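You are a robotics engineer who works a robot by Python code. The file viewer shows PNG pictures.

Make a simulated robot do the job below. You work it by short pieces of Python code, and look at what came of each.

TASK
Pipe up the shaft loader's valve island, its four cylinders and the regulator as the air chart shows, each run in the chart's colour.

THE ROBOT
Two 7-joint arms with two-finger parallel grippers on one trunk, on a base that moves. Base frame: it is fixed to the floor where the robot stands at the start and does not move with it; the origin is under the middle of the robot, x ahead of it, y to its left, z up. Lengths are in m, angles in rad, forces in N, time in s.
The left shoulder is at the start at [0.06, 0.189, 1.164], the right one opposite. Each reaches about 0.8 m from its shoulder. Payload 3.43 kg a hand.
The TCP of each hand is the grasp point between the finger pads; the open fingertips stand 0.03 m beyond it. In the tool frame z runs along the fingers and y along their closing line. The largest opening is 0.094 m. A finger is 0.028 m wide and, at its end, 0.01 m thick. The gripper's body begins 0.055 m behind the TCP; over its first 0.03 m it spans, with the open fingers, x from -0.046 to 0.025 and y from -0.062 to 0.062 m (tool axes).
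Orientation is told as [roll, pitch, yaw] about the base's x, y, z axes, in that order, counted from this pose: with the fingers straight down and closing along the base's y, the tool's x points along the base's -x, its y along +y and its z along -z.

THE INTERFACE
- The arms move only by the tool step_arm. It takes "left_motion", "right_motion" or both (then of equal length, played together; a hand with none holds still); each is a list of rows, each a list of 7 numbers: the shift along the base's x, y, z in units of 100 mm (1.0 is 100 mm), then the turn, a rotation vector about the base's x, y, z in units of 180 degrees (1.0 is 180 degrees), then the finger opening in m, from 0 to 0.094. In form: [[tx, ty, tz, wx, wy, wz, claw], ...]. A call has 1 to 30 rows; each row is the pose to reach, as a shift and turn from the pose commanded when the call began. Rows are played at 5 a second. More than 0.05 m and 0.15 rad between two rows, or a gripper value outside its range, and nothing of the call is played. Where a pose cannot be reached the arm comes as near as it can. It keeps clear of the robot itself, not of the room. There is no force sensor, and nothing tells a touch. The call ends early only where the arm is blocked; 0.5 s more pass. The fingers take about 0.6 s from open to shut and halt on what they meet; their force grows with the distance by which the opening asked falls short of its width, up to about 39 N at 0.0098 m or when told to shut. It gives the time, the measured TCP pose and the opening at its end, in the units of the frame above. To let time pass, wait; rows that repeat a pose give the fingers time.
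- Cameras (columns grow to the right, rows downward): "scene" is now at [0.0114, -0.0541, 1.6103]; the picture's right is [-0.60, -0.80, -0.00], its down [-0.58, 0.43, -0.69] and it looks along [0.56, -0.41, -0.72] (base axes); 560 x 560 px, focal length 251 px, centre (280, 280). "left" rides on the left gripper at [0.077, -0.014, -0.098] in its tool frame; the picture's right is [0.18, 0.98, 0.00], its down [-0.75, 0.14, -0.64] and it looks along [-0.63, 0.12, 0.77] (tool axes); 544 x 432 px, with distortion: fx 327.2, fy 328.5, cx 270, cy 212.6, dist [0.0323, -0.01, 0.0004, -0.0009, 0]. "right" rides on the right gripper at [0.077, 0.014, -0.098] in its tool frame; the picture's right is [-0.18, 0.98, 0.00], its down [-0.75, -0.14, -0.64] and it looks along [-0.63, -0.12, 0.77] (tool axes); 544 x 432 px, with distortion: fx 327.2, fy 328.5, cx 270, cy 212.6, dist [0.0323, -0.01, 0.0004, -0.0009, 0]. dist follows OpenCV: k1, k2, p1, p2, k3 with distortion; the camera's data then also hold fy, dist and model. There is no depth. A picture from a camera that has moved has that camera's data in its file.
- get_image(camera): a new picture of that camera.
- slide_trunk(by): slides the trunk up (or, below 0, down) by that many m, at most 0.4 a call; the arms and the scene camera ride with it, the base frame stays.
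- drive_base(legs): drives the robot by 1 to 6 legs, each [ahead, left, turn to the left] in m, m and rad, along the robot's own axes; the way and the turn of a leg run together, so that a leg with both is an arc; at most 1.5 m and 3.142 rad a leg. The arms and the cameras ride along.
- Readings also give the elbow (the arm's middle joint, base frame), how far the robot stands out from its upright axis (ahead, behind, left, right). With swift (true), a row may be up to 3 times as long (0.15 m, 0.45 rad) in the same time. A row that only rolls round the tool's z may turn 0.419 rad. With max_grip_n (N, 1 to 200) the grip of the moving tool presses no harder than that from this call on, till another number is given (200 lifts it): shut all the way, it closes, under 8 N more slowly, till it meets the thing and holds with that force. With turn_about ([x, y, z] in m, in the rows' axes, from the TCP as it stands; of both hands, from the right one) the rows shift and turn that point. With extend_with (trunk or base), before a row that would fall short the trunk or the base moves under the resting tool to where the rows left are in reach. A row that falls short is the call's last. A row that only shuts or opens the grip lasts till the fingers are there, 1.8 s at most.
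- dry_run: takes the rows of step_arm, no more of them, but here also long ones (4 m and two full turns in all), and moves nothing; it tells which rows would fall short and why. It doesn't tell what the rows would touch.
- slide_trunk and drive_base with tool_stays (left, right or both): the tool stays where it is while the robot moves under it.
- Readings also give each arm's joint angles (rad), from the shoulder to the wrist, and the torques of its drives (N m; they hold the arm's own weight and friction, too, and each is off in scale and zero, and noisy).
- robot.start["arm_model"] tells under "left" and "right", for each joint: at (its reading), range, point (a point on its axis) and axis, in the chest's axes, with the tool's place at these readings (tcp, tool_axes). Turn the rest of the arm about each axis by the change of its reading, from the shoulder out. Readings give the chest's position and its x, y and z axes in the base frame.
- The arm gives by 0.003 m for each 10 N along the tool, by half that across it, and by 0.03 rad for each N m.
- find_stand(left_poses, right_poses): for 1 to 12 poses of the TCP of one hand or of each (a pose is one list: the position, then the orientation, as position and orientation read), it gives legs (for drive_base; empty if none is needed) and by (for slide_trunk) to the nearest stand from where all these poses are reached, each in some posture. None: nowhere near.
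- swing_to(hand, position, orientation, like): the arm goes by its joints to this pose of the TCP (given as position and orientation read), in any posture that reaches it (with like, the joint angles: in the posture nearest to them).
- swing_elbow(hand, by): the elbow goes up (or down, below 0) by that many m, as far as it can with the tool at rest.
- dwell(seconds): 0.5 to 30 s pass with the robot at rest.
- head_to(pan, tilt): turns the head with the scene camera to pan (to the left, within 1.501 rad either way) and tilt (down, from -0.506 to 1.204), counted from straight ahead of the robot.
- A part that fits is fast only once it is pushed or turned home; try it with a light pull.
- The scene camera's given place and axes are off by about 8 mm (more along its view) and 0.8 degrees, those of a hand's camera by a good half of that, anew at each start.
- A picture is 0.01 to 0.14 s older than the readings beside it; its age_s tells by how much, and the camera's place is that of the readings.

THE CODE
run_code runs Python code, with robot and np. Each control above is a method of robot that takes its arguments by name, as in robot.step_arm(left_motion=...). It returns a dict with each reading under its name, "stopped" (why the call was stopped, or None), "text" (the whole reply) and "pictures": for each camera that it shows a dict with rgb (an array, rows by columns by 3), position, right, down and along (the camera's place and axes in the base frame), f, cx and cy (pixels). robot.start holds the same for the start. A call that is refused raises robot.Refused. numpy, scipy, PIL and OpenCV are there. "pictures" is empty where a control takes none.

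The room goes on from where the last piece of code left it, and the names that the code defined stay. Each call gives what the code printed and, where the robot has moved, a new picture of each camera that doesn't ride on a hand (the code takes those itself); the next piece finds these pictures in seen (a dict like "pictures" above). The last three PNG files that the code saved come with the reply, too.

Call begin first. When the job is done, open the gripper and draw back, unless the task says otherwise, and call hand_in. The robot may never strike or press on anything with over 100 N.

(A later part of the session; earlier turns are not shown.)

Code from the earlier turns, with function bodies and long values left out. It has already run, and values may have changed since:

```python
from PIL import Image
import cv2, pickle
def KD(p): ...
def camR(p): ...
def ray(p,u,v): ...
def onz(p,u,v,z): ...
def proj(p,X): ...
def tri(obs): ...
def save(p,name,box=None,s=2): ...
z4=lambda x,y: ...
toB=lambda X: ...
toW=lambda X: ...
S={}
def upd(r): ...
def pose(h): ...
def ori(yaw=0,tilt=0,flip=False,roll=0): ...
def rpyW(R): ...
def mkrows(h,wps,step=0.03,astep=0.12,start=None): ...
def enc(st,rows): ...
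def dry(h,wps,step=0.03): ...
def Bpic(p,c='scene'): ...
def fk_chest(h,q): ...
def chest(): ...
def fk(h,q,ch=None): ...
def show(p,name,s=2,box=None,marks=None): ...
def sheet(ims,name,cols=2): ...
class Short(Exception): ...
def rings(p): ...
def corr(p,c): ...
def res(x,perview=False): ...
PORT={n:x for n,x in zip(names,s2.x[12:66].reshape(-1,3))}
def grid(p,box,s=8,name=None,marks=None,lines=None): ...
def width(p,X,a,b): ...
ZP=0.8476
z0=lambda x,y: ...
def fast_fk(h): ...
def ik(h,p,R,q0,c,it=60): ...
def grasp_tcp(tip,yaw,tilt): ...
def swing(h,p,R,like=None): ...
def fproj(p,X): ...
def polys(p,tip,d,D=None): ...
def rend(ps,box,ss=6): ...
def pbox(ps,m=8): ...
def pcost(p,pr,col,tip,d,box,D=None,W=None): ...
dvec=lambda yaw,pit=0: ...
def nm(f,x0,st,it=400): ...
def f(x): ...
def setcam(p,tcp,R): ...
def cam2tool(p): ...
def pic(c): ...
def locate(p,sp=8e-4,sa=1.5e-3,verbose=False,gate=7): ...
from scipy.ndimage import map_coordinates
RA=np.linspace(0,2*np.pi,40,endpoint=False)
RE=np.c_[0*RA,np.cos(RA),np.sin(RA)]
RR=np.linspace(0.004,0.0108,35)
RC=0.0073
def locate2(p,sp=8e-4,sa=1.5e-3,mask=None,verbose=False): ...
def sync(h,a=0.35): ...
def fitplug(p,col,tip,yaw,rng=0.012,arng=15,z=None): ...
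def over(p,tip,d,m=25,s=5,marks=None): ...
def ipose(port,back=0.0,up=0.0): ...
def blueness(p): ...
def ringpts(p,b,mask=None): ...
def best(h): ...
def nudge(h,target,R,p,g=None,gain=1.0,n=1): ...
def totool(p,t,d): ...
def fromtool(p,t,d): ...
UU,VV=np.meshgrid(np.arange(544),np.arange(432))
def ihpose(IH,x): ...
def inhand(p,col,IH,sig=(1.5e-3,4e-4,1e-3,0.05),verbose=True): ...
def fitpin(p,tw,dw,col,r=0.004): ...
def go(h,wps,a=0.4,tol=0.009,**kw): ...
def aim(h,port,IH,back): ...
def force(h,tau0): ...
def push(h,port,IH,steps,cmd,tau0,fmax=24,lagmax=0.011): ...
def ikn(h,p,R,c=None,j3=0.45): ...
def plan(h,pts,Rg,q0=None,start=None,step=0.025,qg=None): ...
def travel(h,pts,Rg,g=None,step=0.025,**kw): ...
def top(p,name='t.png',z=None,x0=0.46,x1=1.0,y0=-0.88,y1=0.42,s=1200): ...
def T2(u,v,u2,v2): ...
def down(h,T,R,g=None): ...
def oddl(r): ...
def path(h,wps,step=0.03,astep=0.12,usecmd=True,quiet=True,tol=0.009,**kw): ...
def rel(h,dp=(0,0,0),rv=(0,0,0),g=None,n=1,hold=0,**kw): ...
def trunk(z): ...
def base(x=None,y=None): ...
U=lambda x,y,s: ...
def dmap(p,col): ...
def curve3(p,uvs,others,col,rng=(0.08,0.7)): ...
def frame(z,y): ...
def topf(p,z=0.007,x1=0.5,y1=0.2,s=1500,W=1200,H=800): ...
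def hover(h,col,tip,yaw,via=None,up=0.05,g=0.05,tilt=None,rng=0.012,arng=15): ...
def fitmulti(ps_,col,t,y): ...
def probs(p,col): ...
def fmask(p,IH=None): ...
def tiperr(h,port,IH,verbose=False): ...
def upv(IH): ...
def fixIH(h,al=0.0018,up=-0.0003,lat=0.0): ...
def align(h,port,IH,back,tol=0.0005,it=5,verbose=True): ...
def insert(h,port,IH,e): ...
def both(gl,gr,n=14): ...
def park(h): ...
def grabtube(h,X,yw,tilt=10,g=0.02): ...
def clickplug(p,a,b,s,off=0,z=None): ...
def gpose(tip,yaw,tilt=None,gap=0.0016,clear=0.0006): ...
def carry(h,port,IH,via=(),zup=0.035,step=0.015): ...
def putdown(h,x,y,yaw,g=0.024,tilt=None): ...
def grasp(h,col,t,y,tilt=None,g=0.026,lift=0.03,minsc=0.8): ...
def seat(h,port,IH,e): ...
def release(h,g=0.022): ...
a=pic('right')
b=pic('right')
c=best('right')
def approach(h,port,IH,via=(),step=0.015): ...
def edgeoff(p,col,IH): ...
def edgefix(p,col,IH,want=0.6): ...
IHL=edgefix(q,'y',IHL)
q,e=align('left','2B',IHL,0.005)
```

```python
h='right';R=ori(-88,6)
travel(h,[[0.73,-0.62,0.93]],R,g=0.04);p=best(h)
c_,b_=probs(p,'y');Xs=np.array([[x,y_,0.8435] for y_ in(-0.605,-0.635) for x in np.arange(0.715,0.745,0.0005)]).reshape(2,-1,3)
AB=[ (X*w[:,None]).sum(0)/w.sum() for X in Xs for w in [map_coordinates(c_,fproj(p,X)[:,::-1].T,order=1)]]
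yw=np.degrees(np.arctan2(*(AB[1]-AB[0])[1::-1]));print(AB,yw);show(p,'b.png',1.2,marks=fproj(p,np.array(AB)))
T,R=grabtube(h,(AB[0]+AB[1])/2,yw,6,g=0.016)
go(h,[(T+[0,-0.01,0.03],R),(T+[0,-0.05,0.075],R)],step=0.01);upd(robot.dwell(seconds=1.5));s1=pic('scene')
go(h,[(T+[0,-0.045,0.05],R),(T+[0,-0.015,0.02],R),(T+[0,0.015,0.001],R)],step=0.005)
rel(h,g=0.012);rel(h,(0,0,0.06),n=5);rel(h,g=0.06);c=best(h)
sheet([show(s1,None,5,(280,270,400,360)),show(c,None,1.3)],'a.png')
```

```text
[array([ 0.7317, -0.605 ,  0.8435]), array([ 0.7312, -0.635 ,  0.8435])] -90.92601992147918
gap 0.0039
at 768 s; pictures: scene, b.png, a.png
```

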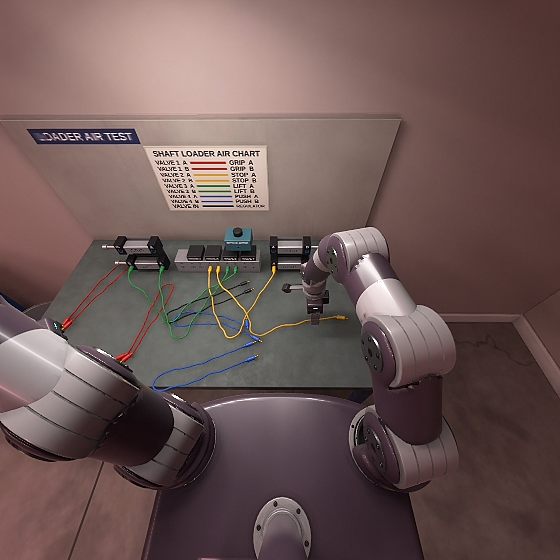

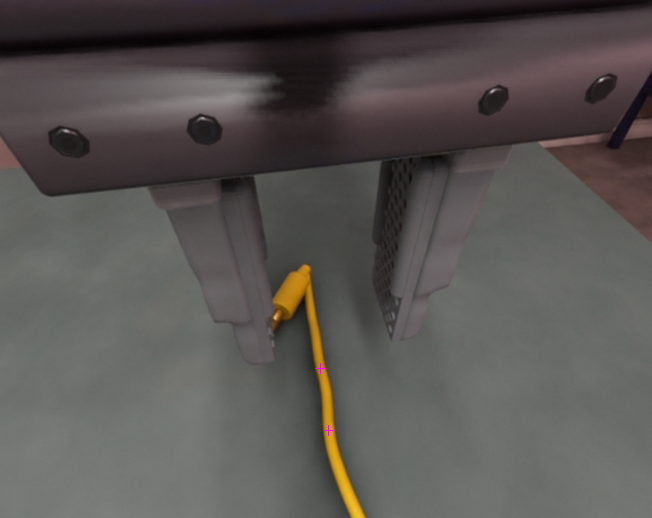

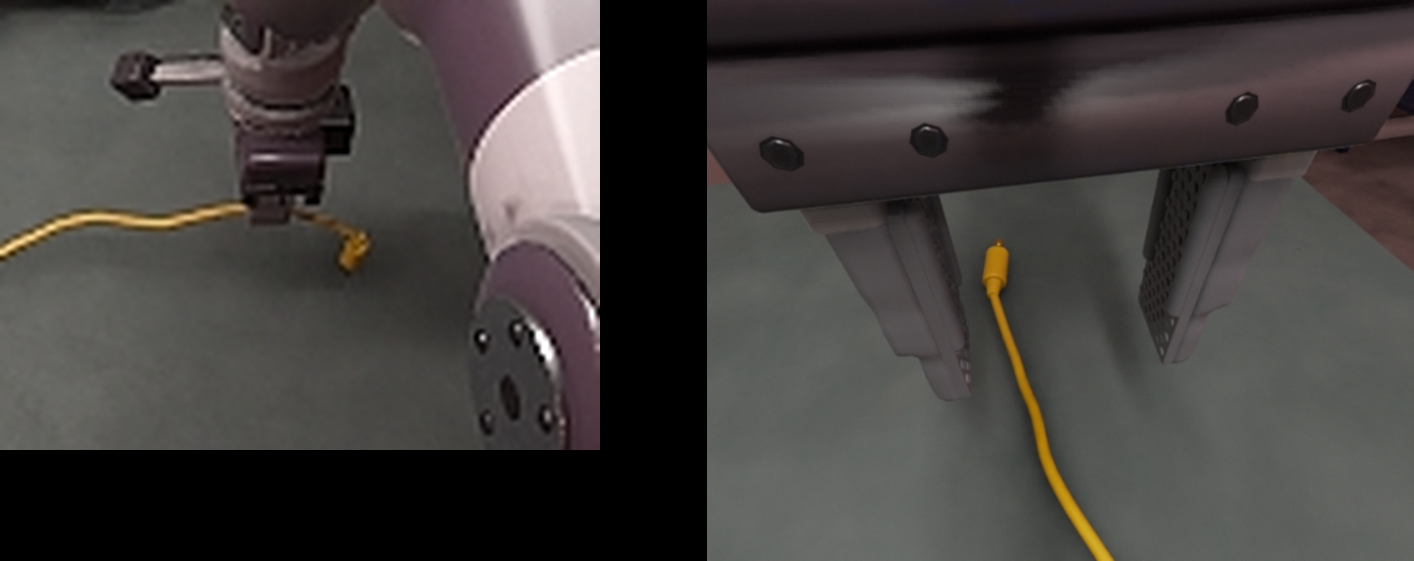

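```python
A=clickplug(c,(999,240),(993,294),1.3,707);print(A)
t,y,p=hover('right','y',*A)
p=grasp('right','y',t,y);IHR=edgefix(p,'y',fixIH('right',al=0.0008,up=0.0))
q,e=approach('right','STOPB',IHR,via=[[0.78,-0.68,0.95]]);print(edgeoff(q,'y',IHR).round(1))
```

```text
(array([ 0.747 , -0.7427,  0.8476]), -99.3611307602525)
hover [ 0.7471 -0.7424  0.8476] -99.8 0.99 [-0.127, 0.794, 0.628, 1.192, -0.562, 0.724, 2.325]
  fit [ 0.747  -0.7413  0.8476] -99.6 0.98 hand-goal mm [-0.2 -0.6 20.7]
  fit [ 0.7466 -0.7396  0.8476] -99.6 0.96 hand-goal mm [-0.2 -0.7  3.1]
  fit [ 0.7479 -0.7394  0.8476] -99.5 0.96 hand-goal mm [-0.6 -0.4  0.2]
  gap 0.0128 0.0128 IH [-26.6595   0.      39.7885] lat 0.5
  edge px [-0.1 -0.1 -0.1 -0.2 -0.1 -0.7]
  q [-0.188, 1.11, 0.319, 0.965, -0.202, 0.374, 0.374] gap 0.0128
  align 0 [-19.7   2.2  14.6] dir [-0.3  0.1] {'STOPA': 14}
  align 4 [-6.3 -0.7 -0. ] dir [-0.2  0.1] {}
[-0.2  0.   0.2  0.   0.1  0. ]
at 783 s; pictures: scene, b.png, a.png
```

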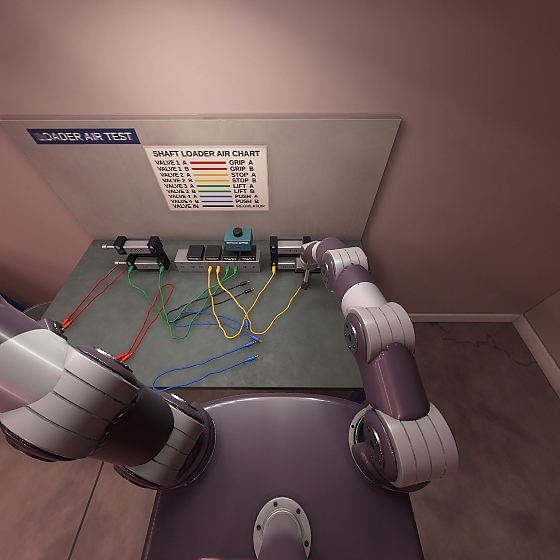

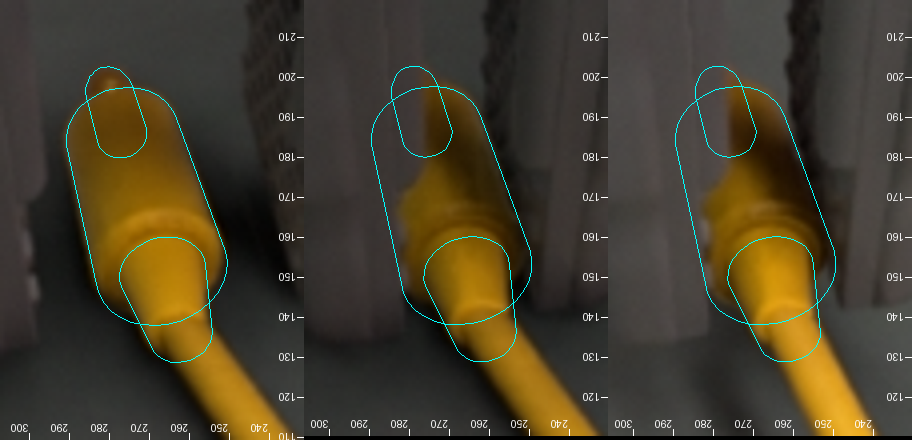

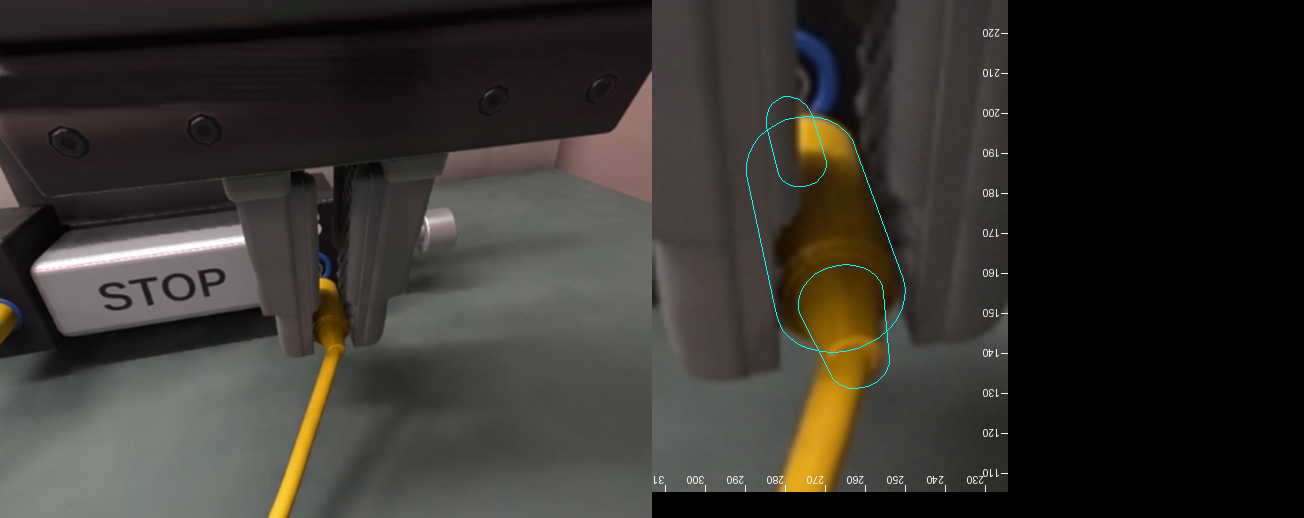

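```python
def fmask(p,IH=None):
    m=np.zeros((432,544),np.uint8);g=p['gap']/2
    for s in(1,-1):
        P=np.array([[x,s*y,z] for x in(-0.014,0.014) for y,z in[(g,0.0305),(g+0.010,0.0305),(g+0.016,0.005),(g,-0.05),(g+0.02,-0.05)]])
        cv2.fillConvexPoly(m,cv2.convexHull(np.round(fproj(p,p['tcp']+P@p['R'].T)).astype(np.int32)),1)
    if p['cam']=='left': m[180:260,255:269]=1
    else: m[178:260,277:290]=1
    if IH is not None:
        for P in polys(p,*fromtool(p,*IH))[1:]: cv2.fillConvexPoly(m,np.round(P).astype(np.int32),1)
    return m
import inspect
_rp=ringpts
def ringpts(p,b,mask=None):
    out=[]
    for n,X in PORT.items():
        if (X-p['position'])@p['along']<0.04: continue
        c=fproj(p,X[None])[0]
        if not(-10<c[0]<554 and -10<c[1]<330): continue
        P3=X+RE[:,None,:]*RR[None,:,None];uv=fproj(p,P3.reshape(-1,3))
        v=map_coordinates(b,uv[:,::-1].T,order=1,cval=999).reshape(len(RA),-1)
        mk=map_coordinates(mask.astype(float),uv[:,::-1].T,order=1).reshape(len(RA),-1)[:,5:-6].max(1) if mask is not None else np.zeros(len(RA))
        o=[]
        for i in range(len(RA)):
            w=v[i];pk=w.max();bs=max(w[0],w[-1])
            if pk-bs<14 or pk>300 or mk[i]>0.3: continue
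            ww=np.clip(((w-bs)/(pk-bs)-0.35)/0.25,0,1)
            wd=ww.sum()*(RR[1]-RR[0])
            if not 0.0018<wd<0.0038: continue
            r=(ww*RR).sum()/ww.sum();o.append((n,i,fproj(p,(X+RE[i]*r)[None])[0],r,wd))
        if len(o)>=7: out+=o
    return out
q,e,d=tiperr('right','STOPB',IHR,True);print(e*1e3)
m=fmask(q,IHR);qq=dict(q);qq['rgb']=(q['rgb']*(1-0.4*m[...,None])+m[...,None]*np.array([40,0,0])).astype(np.uint8)
grid(qq,(240,180,300,240),10,marks=q.get('rpts'),lines=[fproj(q,PORT['STOPB']+RE*RC)]).rotate(180).save('a.png')
```

```text
rings {'STOPB': 9} rms mm 0.07 r 7.33 shift [-0.   0.3 -0.1]
[-6.3434 -0.4827 -0.1586]
at 783 s; pictures: a.png
```

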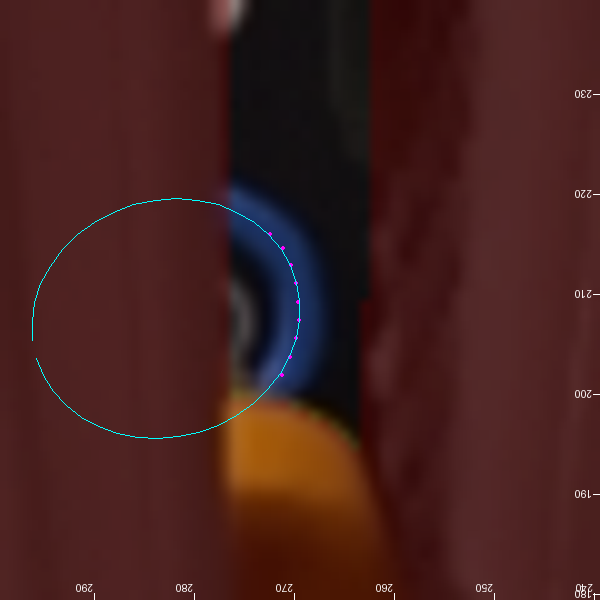

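```python
seat('right','STOPB',IHR,e)
park('right');base(y=-0.35);top(pic('scene'))
```

```text
cmd 3.0 tip [ 2.5 -0.2 -0.6] F [0. 0. 1.] gap 0.0128
  cmd 6.0 tip [ 5.  -0.6 -0.8] F [3. 2. 0.] gap 0.0128
  cmd 9.0 tip [ 7.1 -0.9 -0.4] F [2. 2. 1.] gap 0.0128
  cmd 12.0 tip [ 8.5 -0.5  0.2] F [4. 1. 2.] gap 0.0128
  cmd 15.0 tip [10.3 -1.1 -0.4] F [7. 2. 3.] gap 0.0128
  cmd 18.0 tip [13.7  0.   0.3] F [7. 2. 1.] gap 0.0128
  cmd 21.0 tip [14.5 -0.8 -0.9] F [9. 1. 5.] gap 0.0128
  cmd 24.0 tip [14.7 -0.4 -1.4] F [13.  1.  7.] gap 0.0128
  cmd 16.7 tip [14.9 -1.  -0.4] F [4. 2. 2.] gap 0.0128
  cmd 14.7 tip [15.5 -1.  -0.9] F [1. 1. 1.] gap 0.0128
  cmd 12.7 tip [14.6 -0.6 -1.1] F [-3.  0. -0.] gap 0.0128
  cmd 10.7 tip [14.8 -0.8 -0.9] F [-6.  1. -0.] gap 0.0128
  deepest 14.7, under pull 14.8 (F -6)
base [ 0.2674 -0.3506  1.2349] 0.16 None
at 798 s; pictures: scene, b.png, t.png
```

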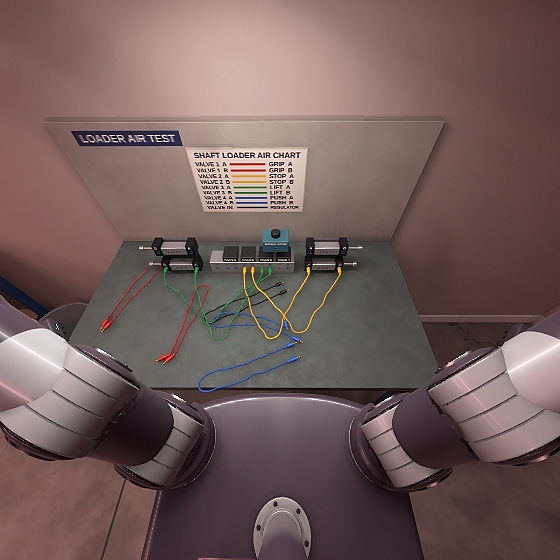

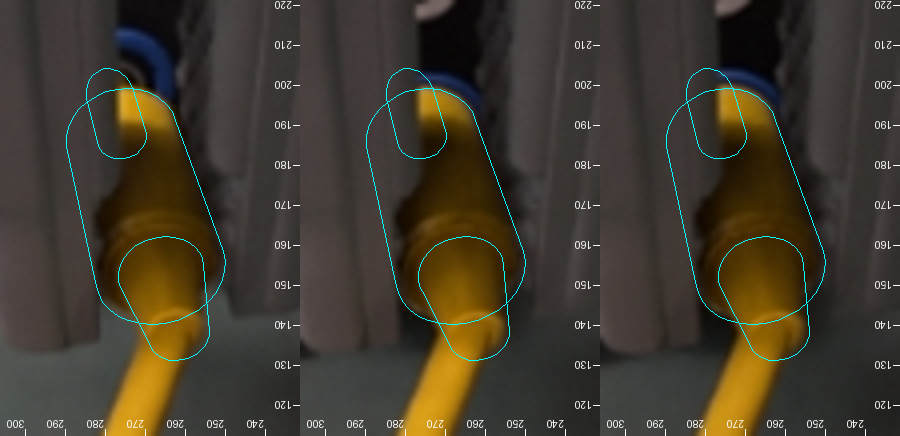

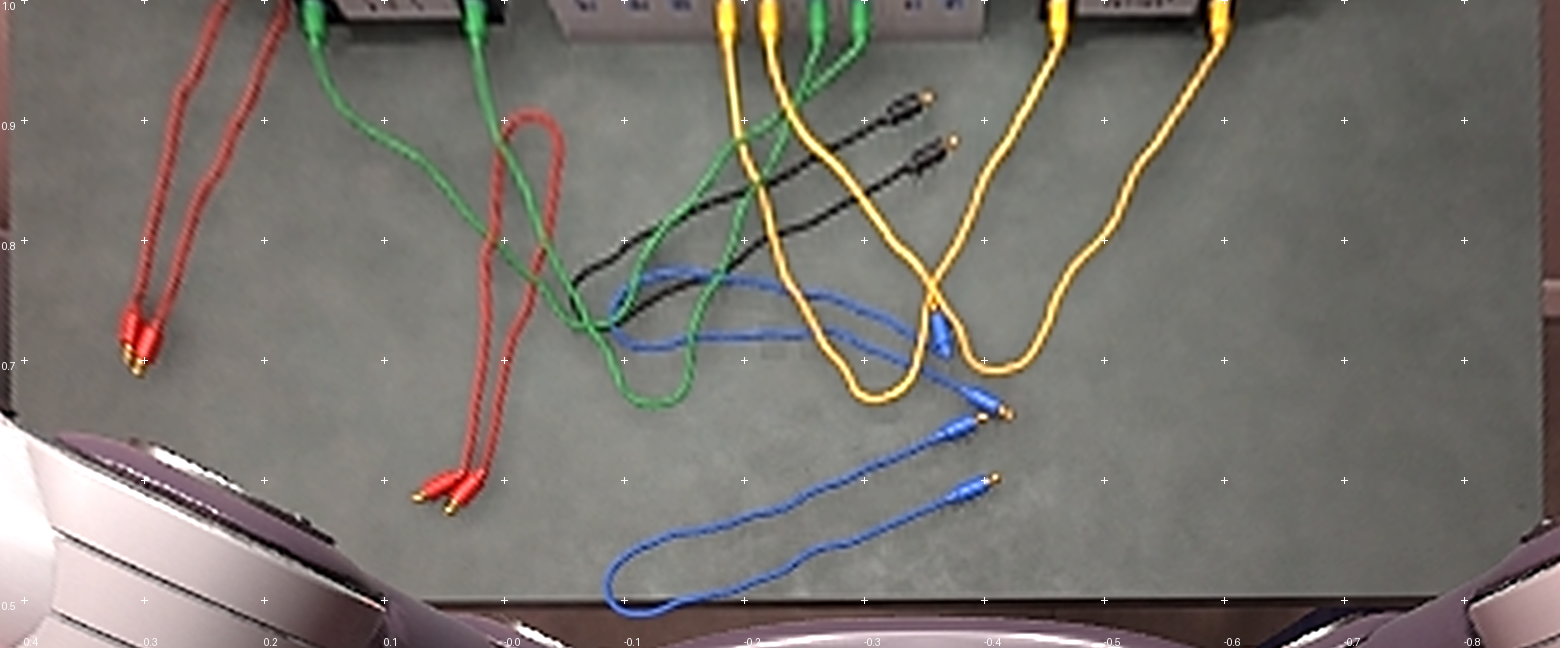

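```python
base(x=0.30,y=-0.42)
A=(np.array([0.8827,-0.3765,ZP]),-65);print(ikn('right',*gpose(*A)))
t,y,p=hover('right','k',*A,via=[[0.72,-0.6,1.06],[0.82,-0.38,1.0]])
Image.fromarray((np.dstack([*probs(p,'k'),0*UU])*255).astype(np.uint8)).crop((180,30,340,180)).resize((480,450)).rotate(180).save('c.png')
```

```text
base [ 0.2999 -0.4205  1.2355] 0.17 None
(array([-0.6147,  1.5959, -0.1151,  0.7769, -0.456 ,  0.9599,  2.0199]), False)
Traceback (most recent call last):
  File "code107", line 4, in <module>
    t,y,p=hover('right','k',*A,via=[[0.72,-0.6,1.06],[0.82,-0.38,1.0]])
          ~~~~~^^^^^^^^^^^^^^^^^^^^^^^^^^^^^^^^^^^^^^^^^^^^^^^^^^^^^^^^
  File "code64", line 6, in hover
    travel(h,[*(via or []),T+[0,0,up]],R,g=g)
    ~~~~~~^^^^^^^^^^^^^^^^^^^^^^^^^^^^^^^^^^^
  File "code35", line 20, in travel
    w,Q,ok=plan(h,pts,Rg,step=step,**kw)
           ~~~~^^^^^^^^^^^^^^^^^^^^^^^^^
  File "code35", line 8, in plan
    if not ok: raise Short(f'goal not reachable {qg}')
               ^^^^^^^^^^^^^^^^^^^^^^^^^^^^^^^^^^^^^^^
Short: goal not reachable [-0.614   1.5354 -0.2776  0.9944 -0.4555  0.9599  2.0169]
at 800 s; pictures: scene
```

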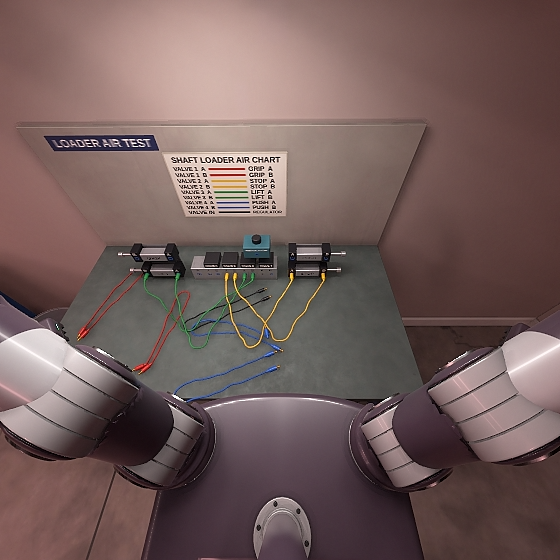

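```python
base(x=0.30,y=-0.26);print(ikn('right',*gpose(*A)))
t,y,p=hover('right','k',*A,via=[[0.72,-0.55,1.06],[0.82,-0.38,1.0]])
Image.fromarray((np.dstack([*probs(p,'k'),0*UU])*255).astype(np.uint8)).crop((180,30,340,180)).resize((480,450)).rotate(180).save('c.png')
```

```text
base [ 0.3009 -0.2631  1.2356] 0.18 None
(array([-0.364 ,  1.2362,  0.3465,  0.8738, -0.5816,  0.7448,  1.9432]), True)
hover [ 0.8829 -0.3786  0.8476] -62.4 0.53 [-0.363, 1.07, 0.394, 0.946, -0.559, 0.785, 1.911]
at 808 s; pictures: scene, a.png, c.png
```

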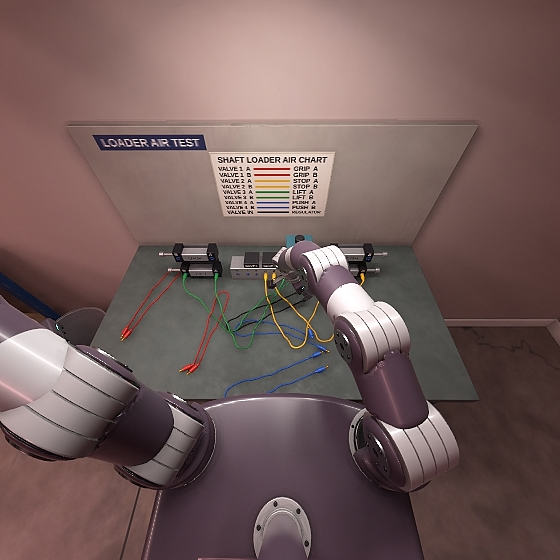

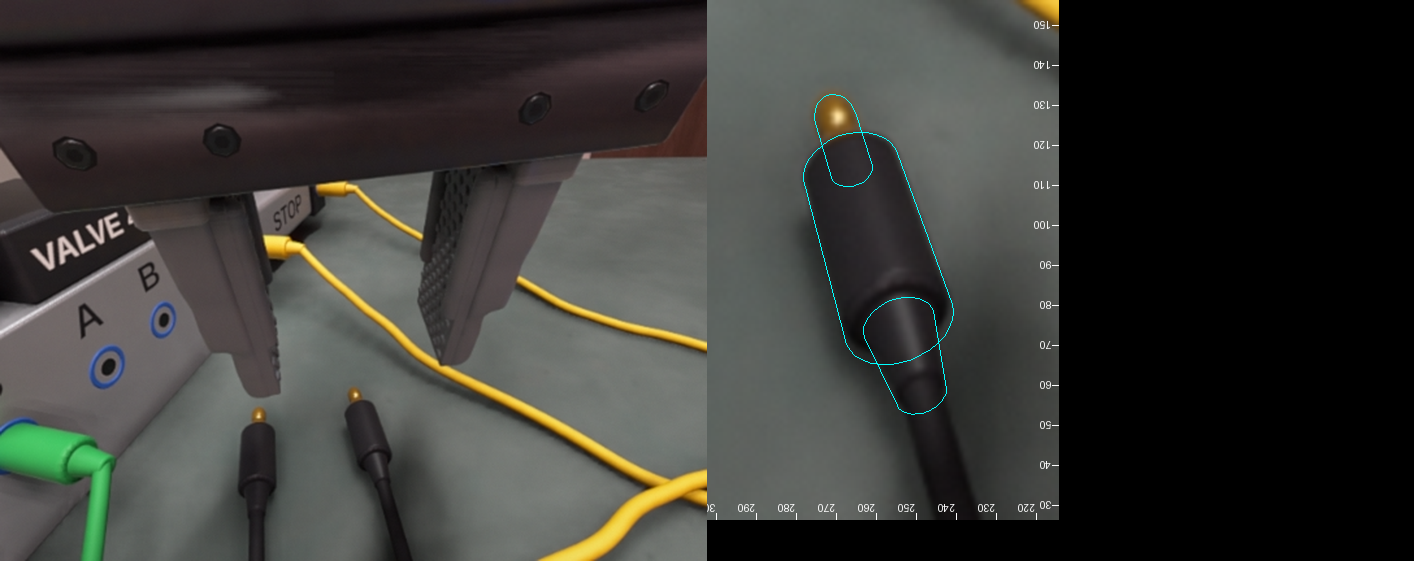

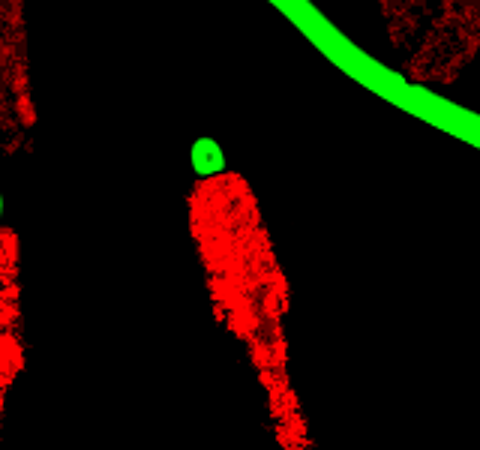

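```python
_probs2=probs
def probs(p,col):
    c,b=_probs2(p,col)
    if col=='k':
        im=cv2.GaussianBlur(p['rgb'].astype(float),(0,0),0.7);n=im.mean(2)+12
        c=np.clip((((im[...,0]+im[...,2])/2-im[...,1])/n+0.02)/0.045,0,1)*np.clip((150-n)/25,0,1)
    return c,b
t,y,sc=fitplug(p,'k',t,y,rng=0,arng=0);print(t,y,sc)
p=grasp('right','k',t,y,minsc=0.6);IHR=edgefix(p,'k',fixIH('right',al=0.0008,up=0.0))
travel('right',[[0.85,-0.39,0.93],[0.79,-0.50,0.96]],ori(-30,15),step=0.01)
top(pic('scene'),y0=-0.8,y1=0.2)
```

```text
[ 0.8829 -0.3786  0.8476] -62.097876139080064 0.9173212298108063
  fit [ 0.8828 -0.3789  0.8476] -62.1 0.88 hand-goal mm [-0.3 -0.6 22.5]
  fit [ 0.8827 -0.3787  0.8476] -62.1 0.7 hand-goal mm [ 0.7 -0.4  2.1]
  fit [ 0.8825 -0.3783  0.8476] -62.0 0.73 hand-goal mm [ 0.6  0.1 -0.6]
  gap 0.0123 0.0123 IH [-27.1684  -0.      39.1696] lat -0.6
  edge px [ 0.2  0.2  0.2  0.1 -0.  -0.3]
at 816 s; pictures: scene, b.png, t.png
```

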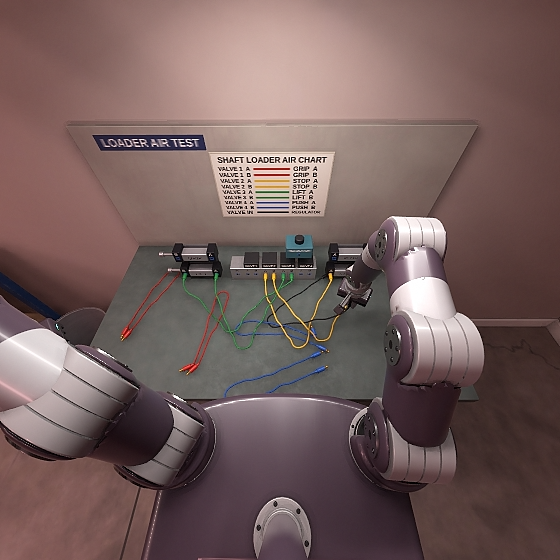

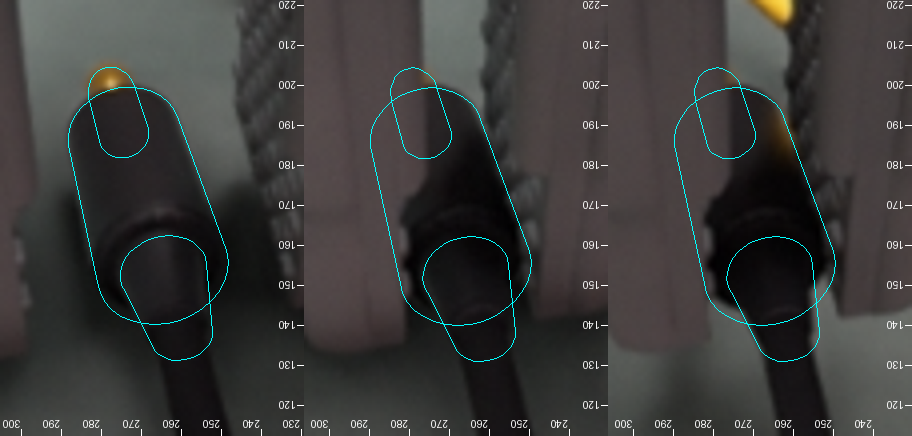

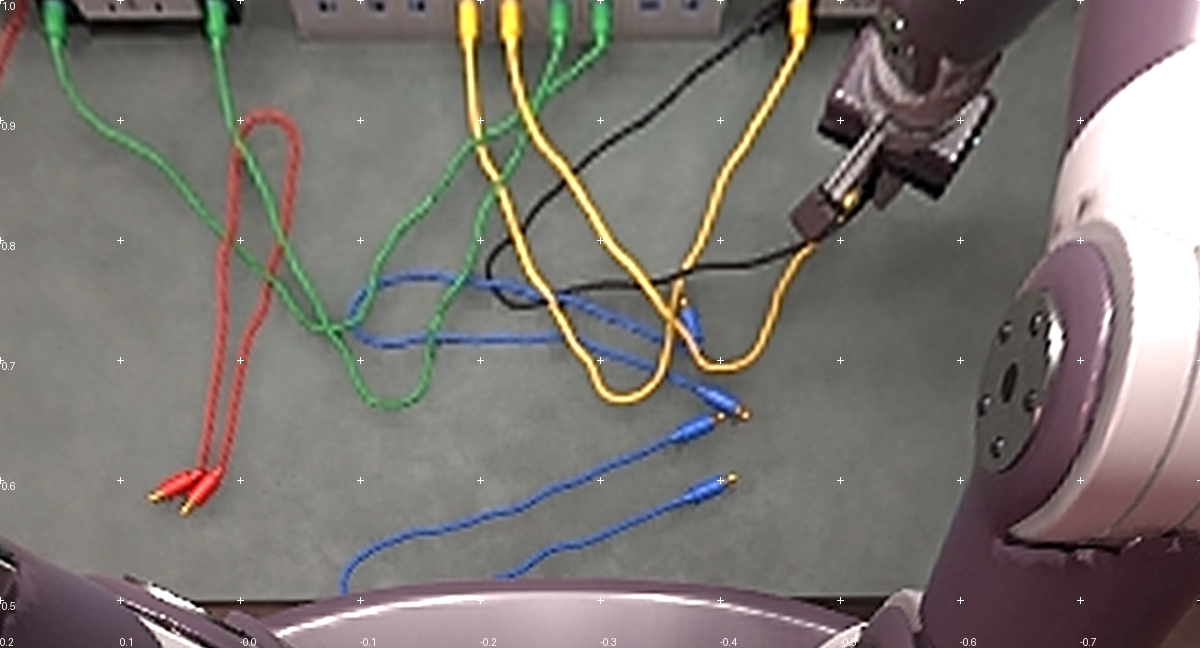

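```python
h='left';R=ori(-52,8)
travel(h,[[0.7,-0.1,1.05],[0.86,-0.29,0.99],[0.875,-0.30,0.94]],R,g=0.05);p=best(h);print(S['left_joint angles'])
show(p,'a.png',2,marks=fproj(p,np.array([[0.885,-0.31,0.8435],[0.905,-0.335,0.8435]])))
```

```text
[-0.384, 1.189, 0.201, 0.88, 0.11, 0.756, -0.604]
at 823 s; pictures: scene, a.png
```

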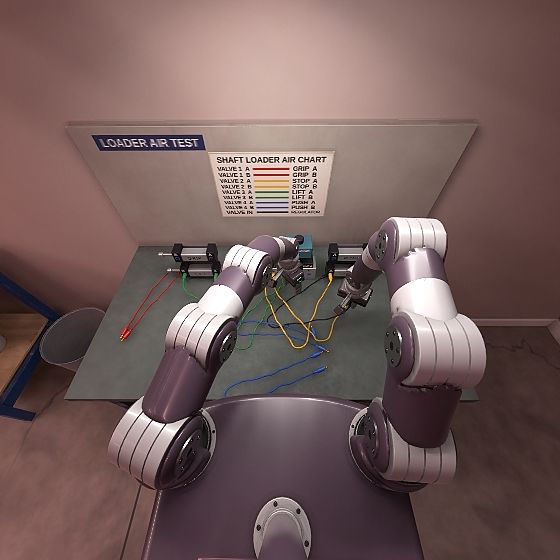

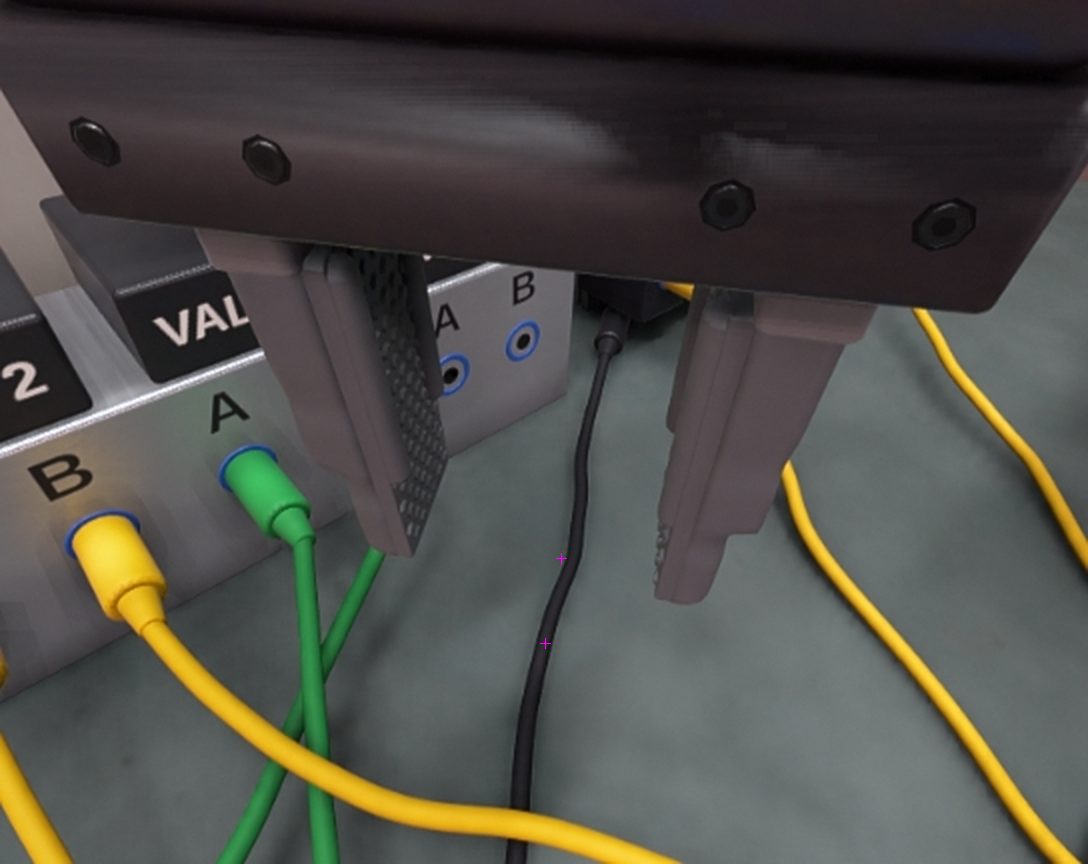

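```python
A=onz(p,*U(562,592,2),0.8435);B=onz(p,*U(538,670,2),0.8435);yw=np.degrees(np.arctan2(*(A-B)[1::-1]));print(A,B,yw)
T,R=grabtube(h,(A+B)/2,yw,8,g=0.018)
go(h,[(T+[-0.02,0.015,0.012],R),(T+[-0.06,0.02,0.05],R)],step=0.008);a=pic('left')
both((T+[-0.07,-0.01,0.14],R),([0.78,-0.53,1.03],ori(-25,15)),12)
print(S['left_finger_gap']);sheet([show(a,None,1.2),show(pic('scene'),None,4,(200,230,380,380))],'a.png')
```

```text
[ 0.8952 -0.3261  0.8435] [ 0.8802 -0.3027  0.8435] -57.19491461481419
gap 0.0036
0.0036
at 833 s; pictures: scene, a.png
```

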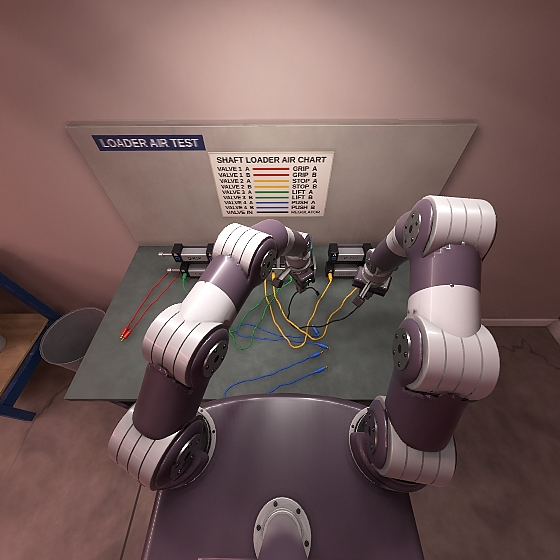

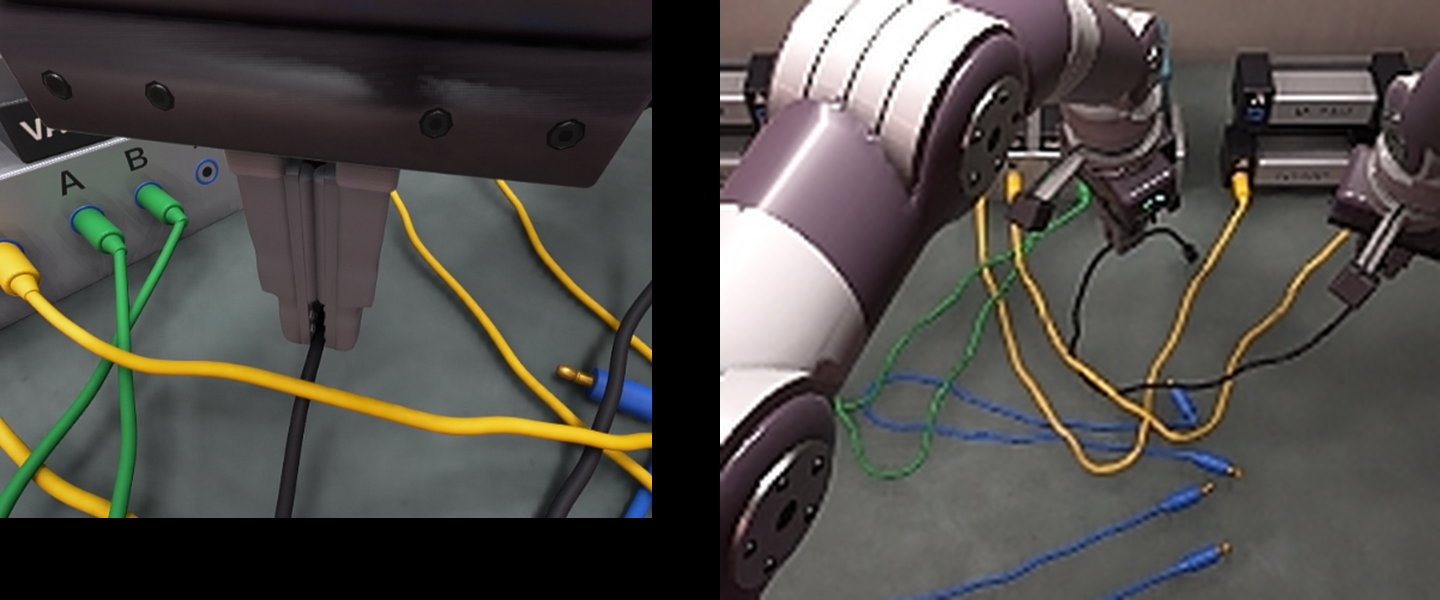

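```python
both(([0.80,-0.37,1.05],ori(-45,12)),([0.79,-0.62,1.06],ori(-20,15)),10);s1=pic('scene')
both(([0.77,-0.34,1.17],ori(-25,22)),([0.77,-0.64,1.18],ori(-10,22)),12);upd(robot.dwell(seconds=1))
sheet([show(s1,None,4,(220,230,420,380)),show(pic('scene'),None,4,(220,230,420,380))],'a.png')
```

```text
at 839 s; pictures: scene, a.png
```

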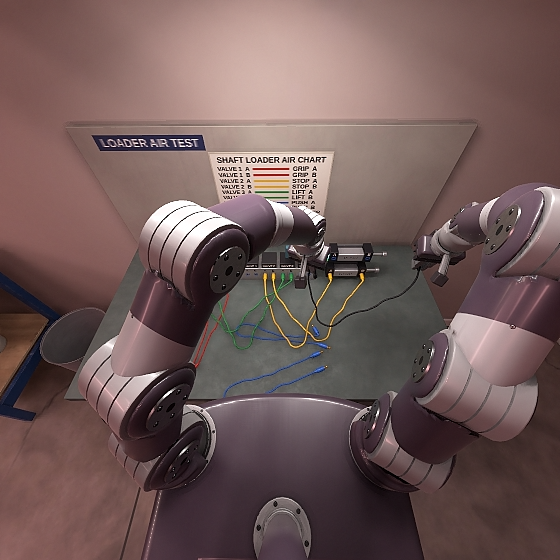

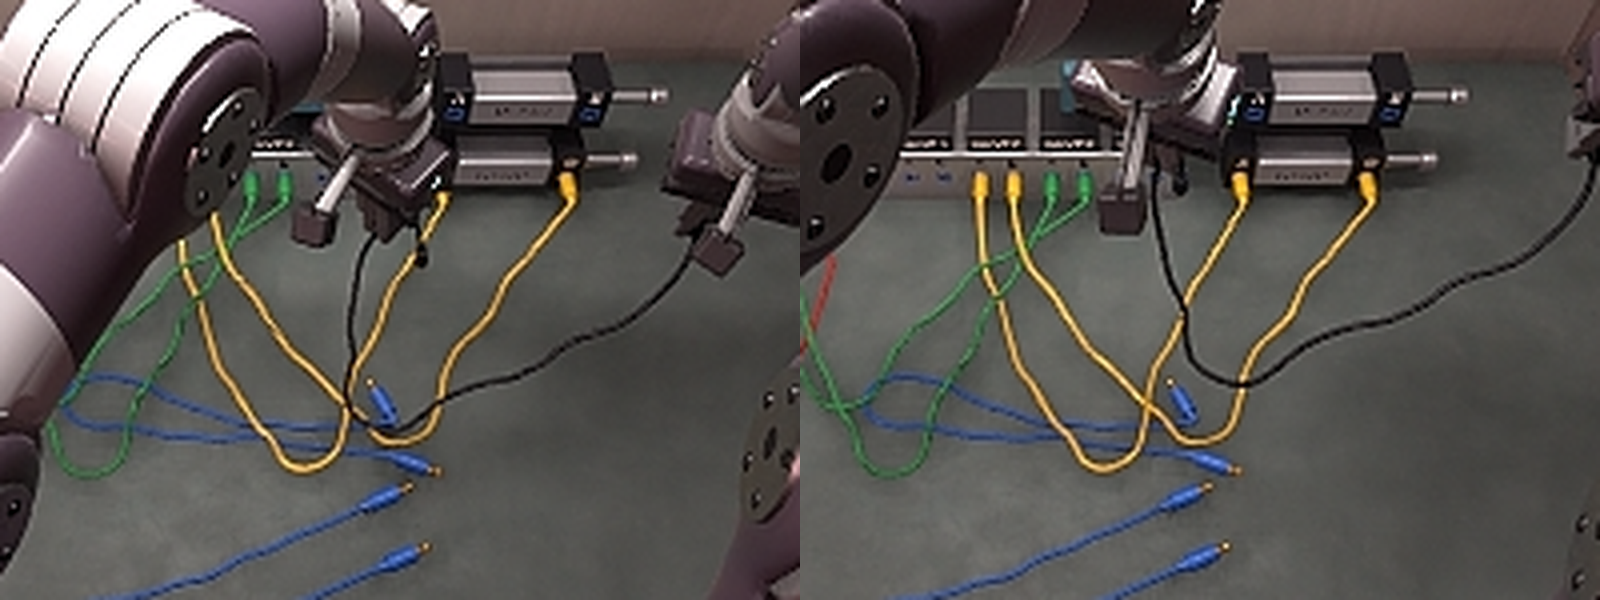

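```python
both(([0.77,-0.12,1.18],ori(0,22)),([0.77,-0.44,1.18],ori(0,22)),14)
base(x=0.275,y=-0.02);print(pose('left')[0],pose('right')[0])
both(([0.78,0.19,1.10],ori(10,15)),([0.80,-0.10,1.10],ori(0,20)),10);upd(robot.dwell(seconds=1))
T,R=aim('right','IN',IHR,0.018)
both(([0.79,0.19,1.02],ori(10,10)),(T+[-0.02,0,0.06],R),12)
q,e=approach('right','IN',IHR);print(edgeoff(q,'k',IHR).round(1))
```

```text
base [ 0.2748 -0.0202  1.2356] 0.27 None
[0.7439 0.1268 1.1794] [ 0.7418 -0.1943  1.1823]
  q [-0.253, 1.183, 0.178, 1.061, -0.271, 0.356, 0.49] gap 0.0123
  align 0 [-18.5  -0.4  15.7] dir [ 0.2 -0.1] {'1B': 40, '2A': 15, '2B': 16, '3A': 11, 'LIFTA': 21}
  align 3 [-5.7 -0.2 -0. ] dir [ 0.2 -0.1] {'IN': 10, '1B': 40, '2A': 14, '2B': 20, 'LIFTA': 20}
[1.7 1.6 0.7 1.  1.1 1.1]
at 858 s; pictures: scene, a.png
```

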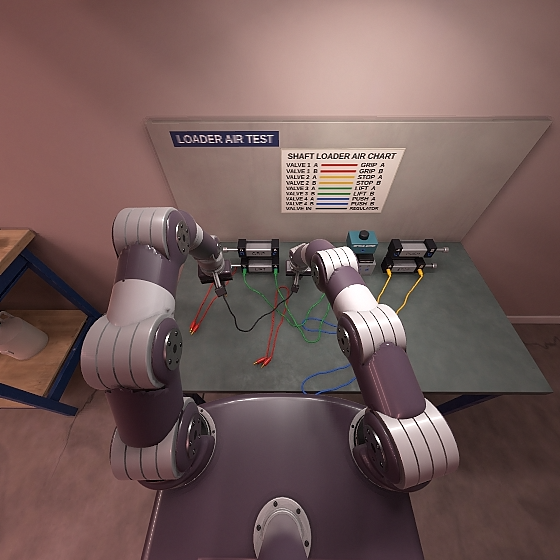

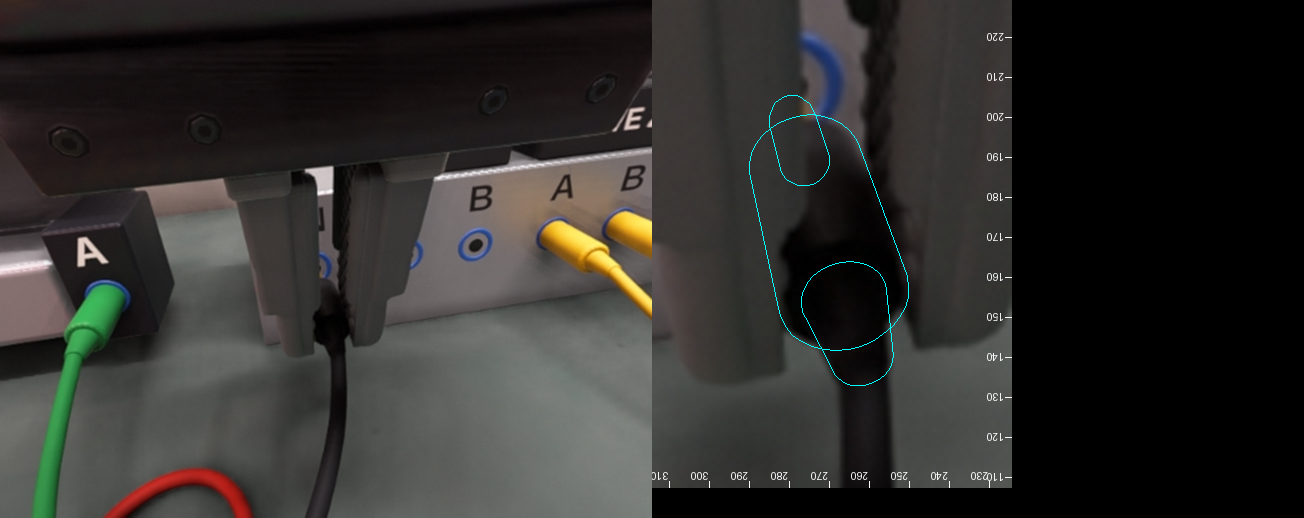

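```python
seat('right','IN',IHR,e);park('right')
R=ori(20,8)
go('left',[([0.77,0.165,0.97],R),([0.745,0.155,0.93],R),([0.70,0.14,0.895],R),([0.665,0.128,0.875],R)],step=0.007)
rel('left',g=0.014);rel('left',(0,0,0.06),n=5);rel('left',g=0.05)
park('left');base(x=0.27,y=-0.33);top(pic('scene'))
```

```text
cmd 3.0 tip [2.3 0.2 0.2] F [ 1. -1.  4.] gap 0.0123
  cmd 6.0 tip [4.  0.2 0.5] F [ 2. -1.  5.] gap 0.0123
  cmd 9.0 tip [7.2 0.2 0.6] F [ 2. -1.  4.] gap 0.0123
  cmd 12.0 tip [8.9 0.2 0.6] F [ 5. -2.  4.] gap 0.0123
  cmd 15.0 tip [10.2  0.2  0.5] F [ 7. -2.  6.] gap 0.0123
  cmd 18.0 tip [14.3  0.2  0.3] F [ 6. -2.  3.] gap 0.0123
  cmd 21.0 tip [15.9  0.2  0.2] F [ 7. -3.  5.] gap 0.0123
  cmd 24.0 tip [16.3  0.2  0. ] F [11. -3.  8.] gap 0.0123
  cmd 27.0 tip [16.7  0.2 -0.2] F [16. -3. 11.] gap 0.0123
  cmd 18.7 tip [16.7  0.2  0.1] F [ 5. -4.  5.] gap 0.0123
  cmd 16.7 tip [16.7  0.2  0.2] F [-1. -3.  5.] gap 0.0123
  cmd 14.7 tip [16.7  0.2  0.4] F [-3. -3.  3.] gap 0.0123
  cmd 12.7 tip [16.4  0.2  0.6] F [-6. -2.  1.] gap 0.0123
  deepest 16.7, under pull 16.4 (F -6)
base [ 0.2714 -0.3327  1.2432] 0.45 None
at 890 s; pictures: scene, b.png, t.png
```

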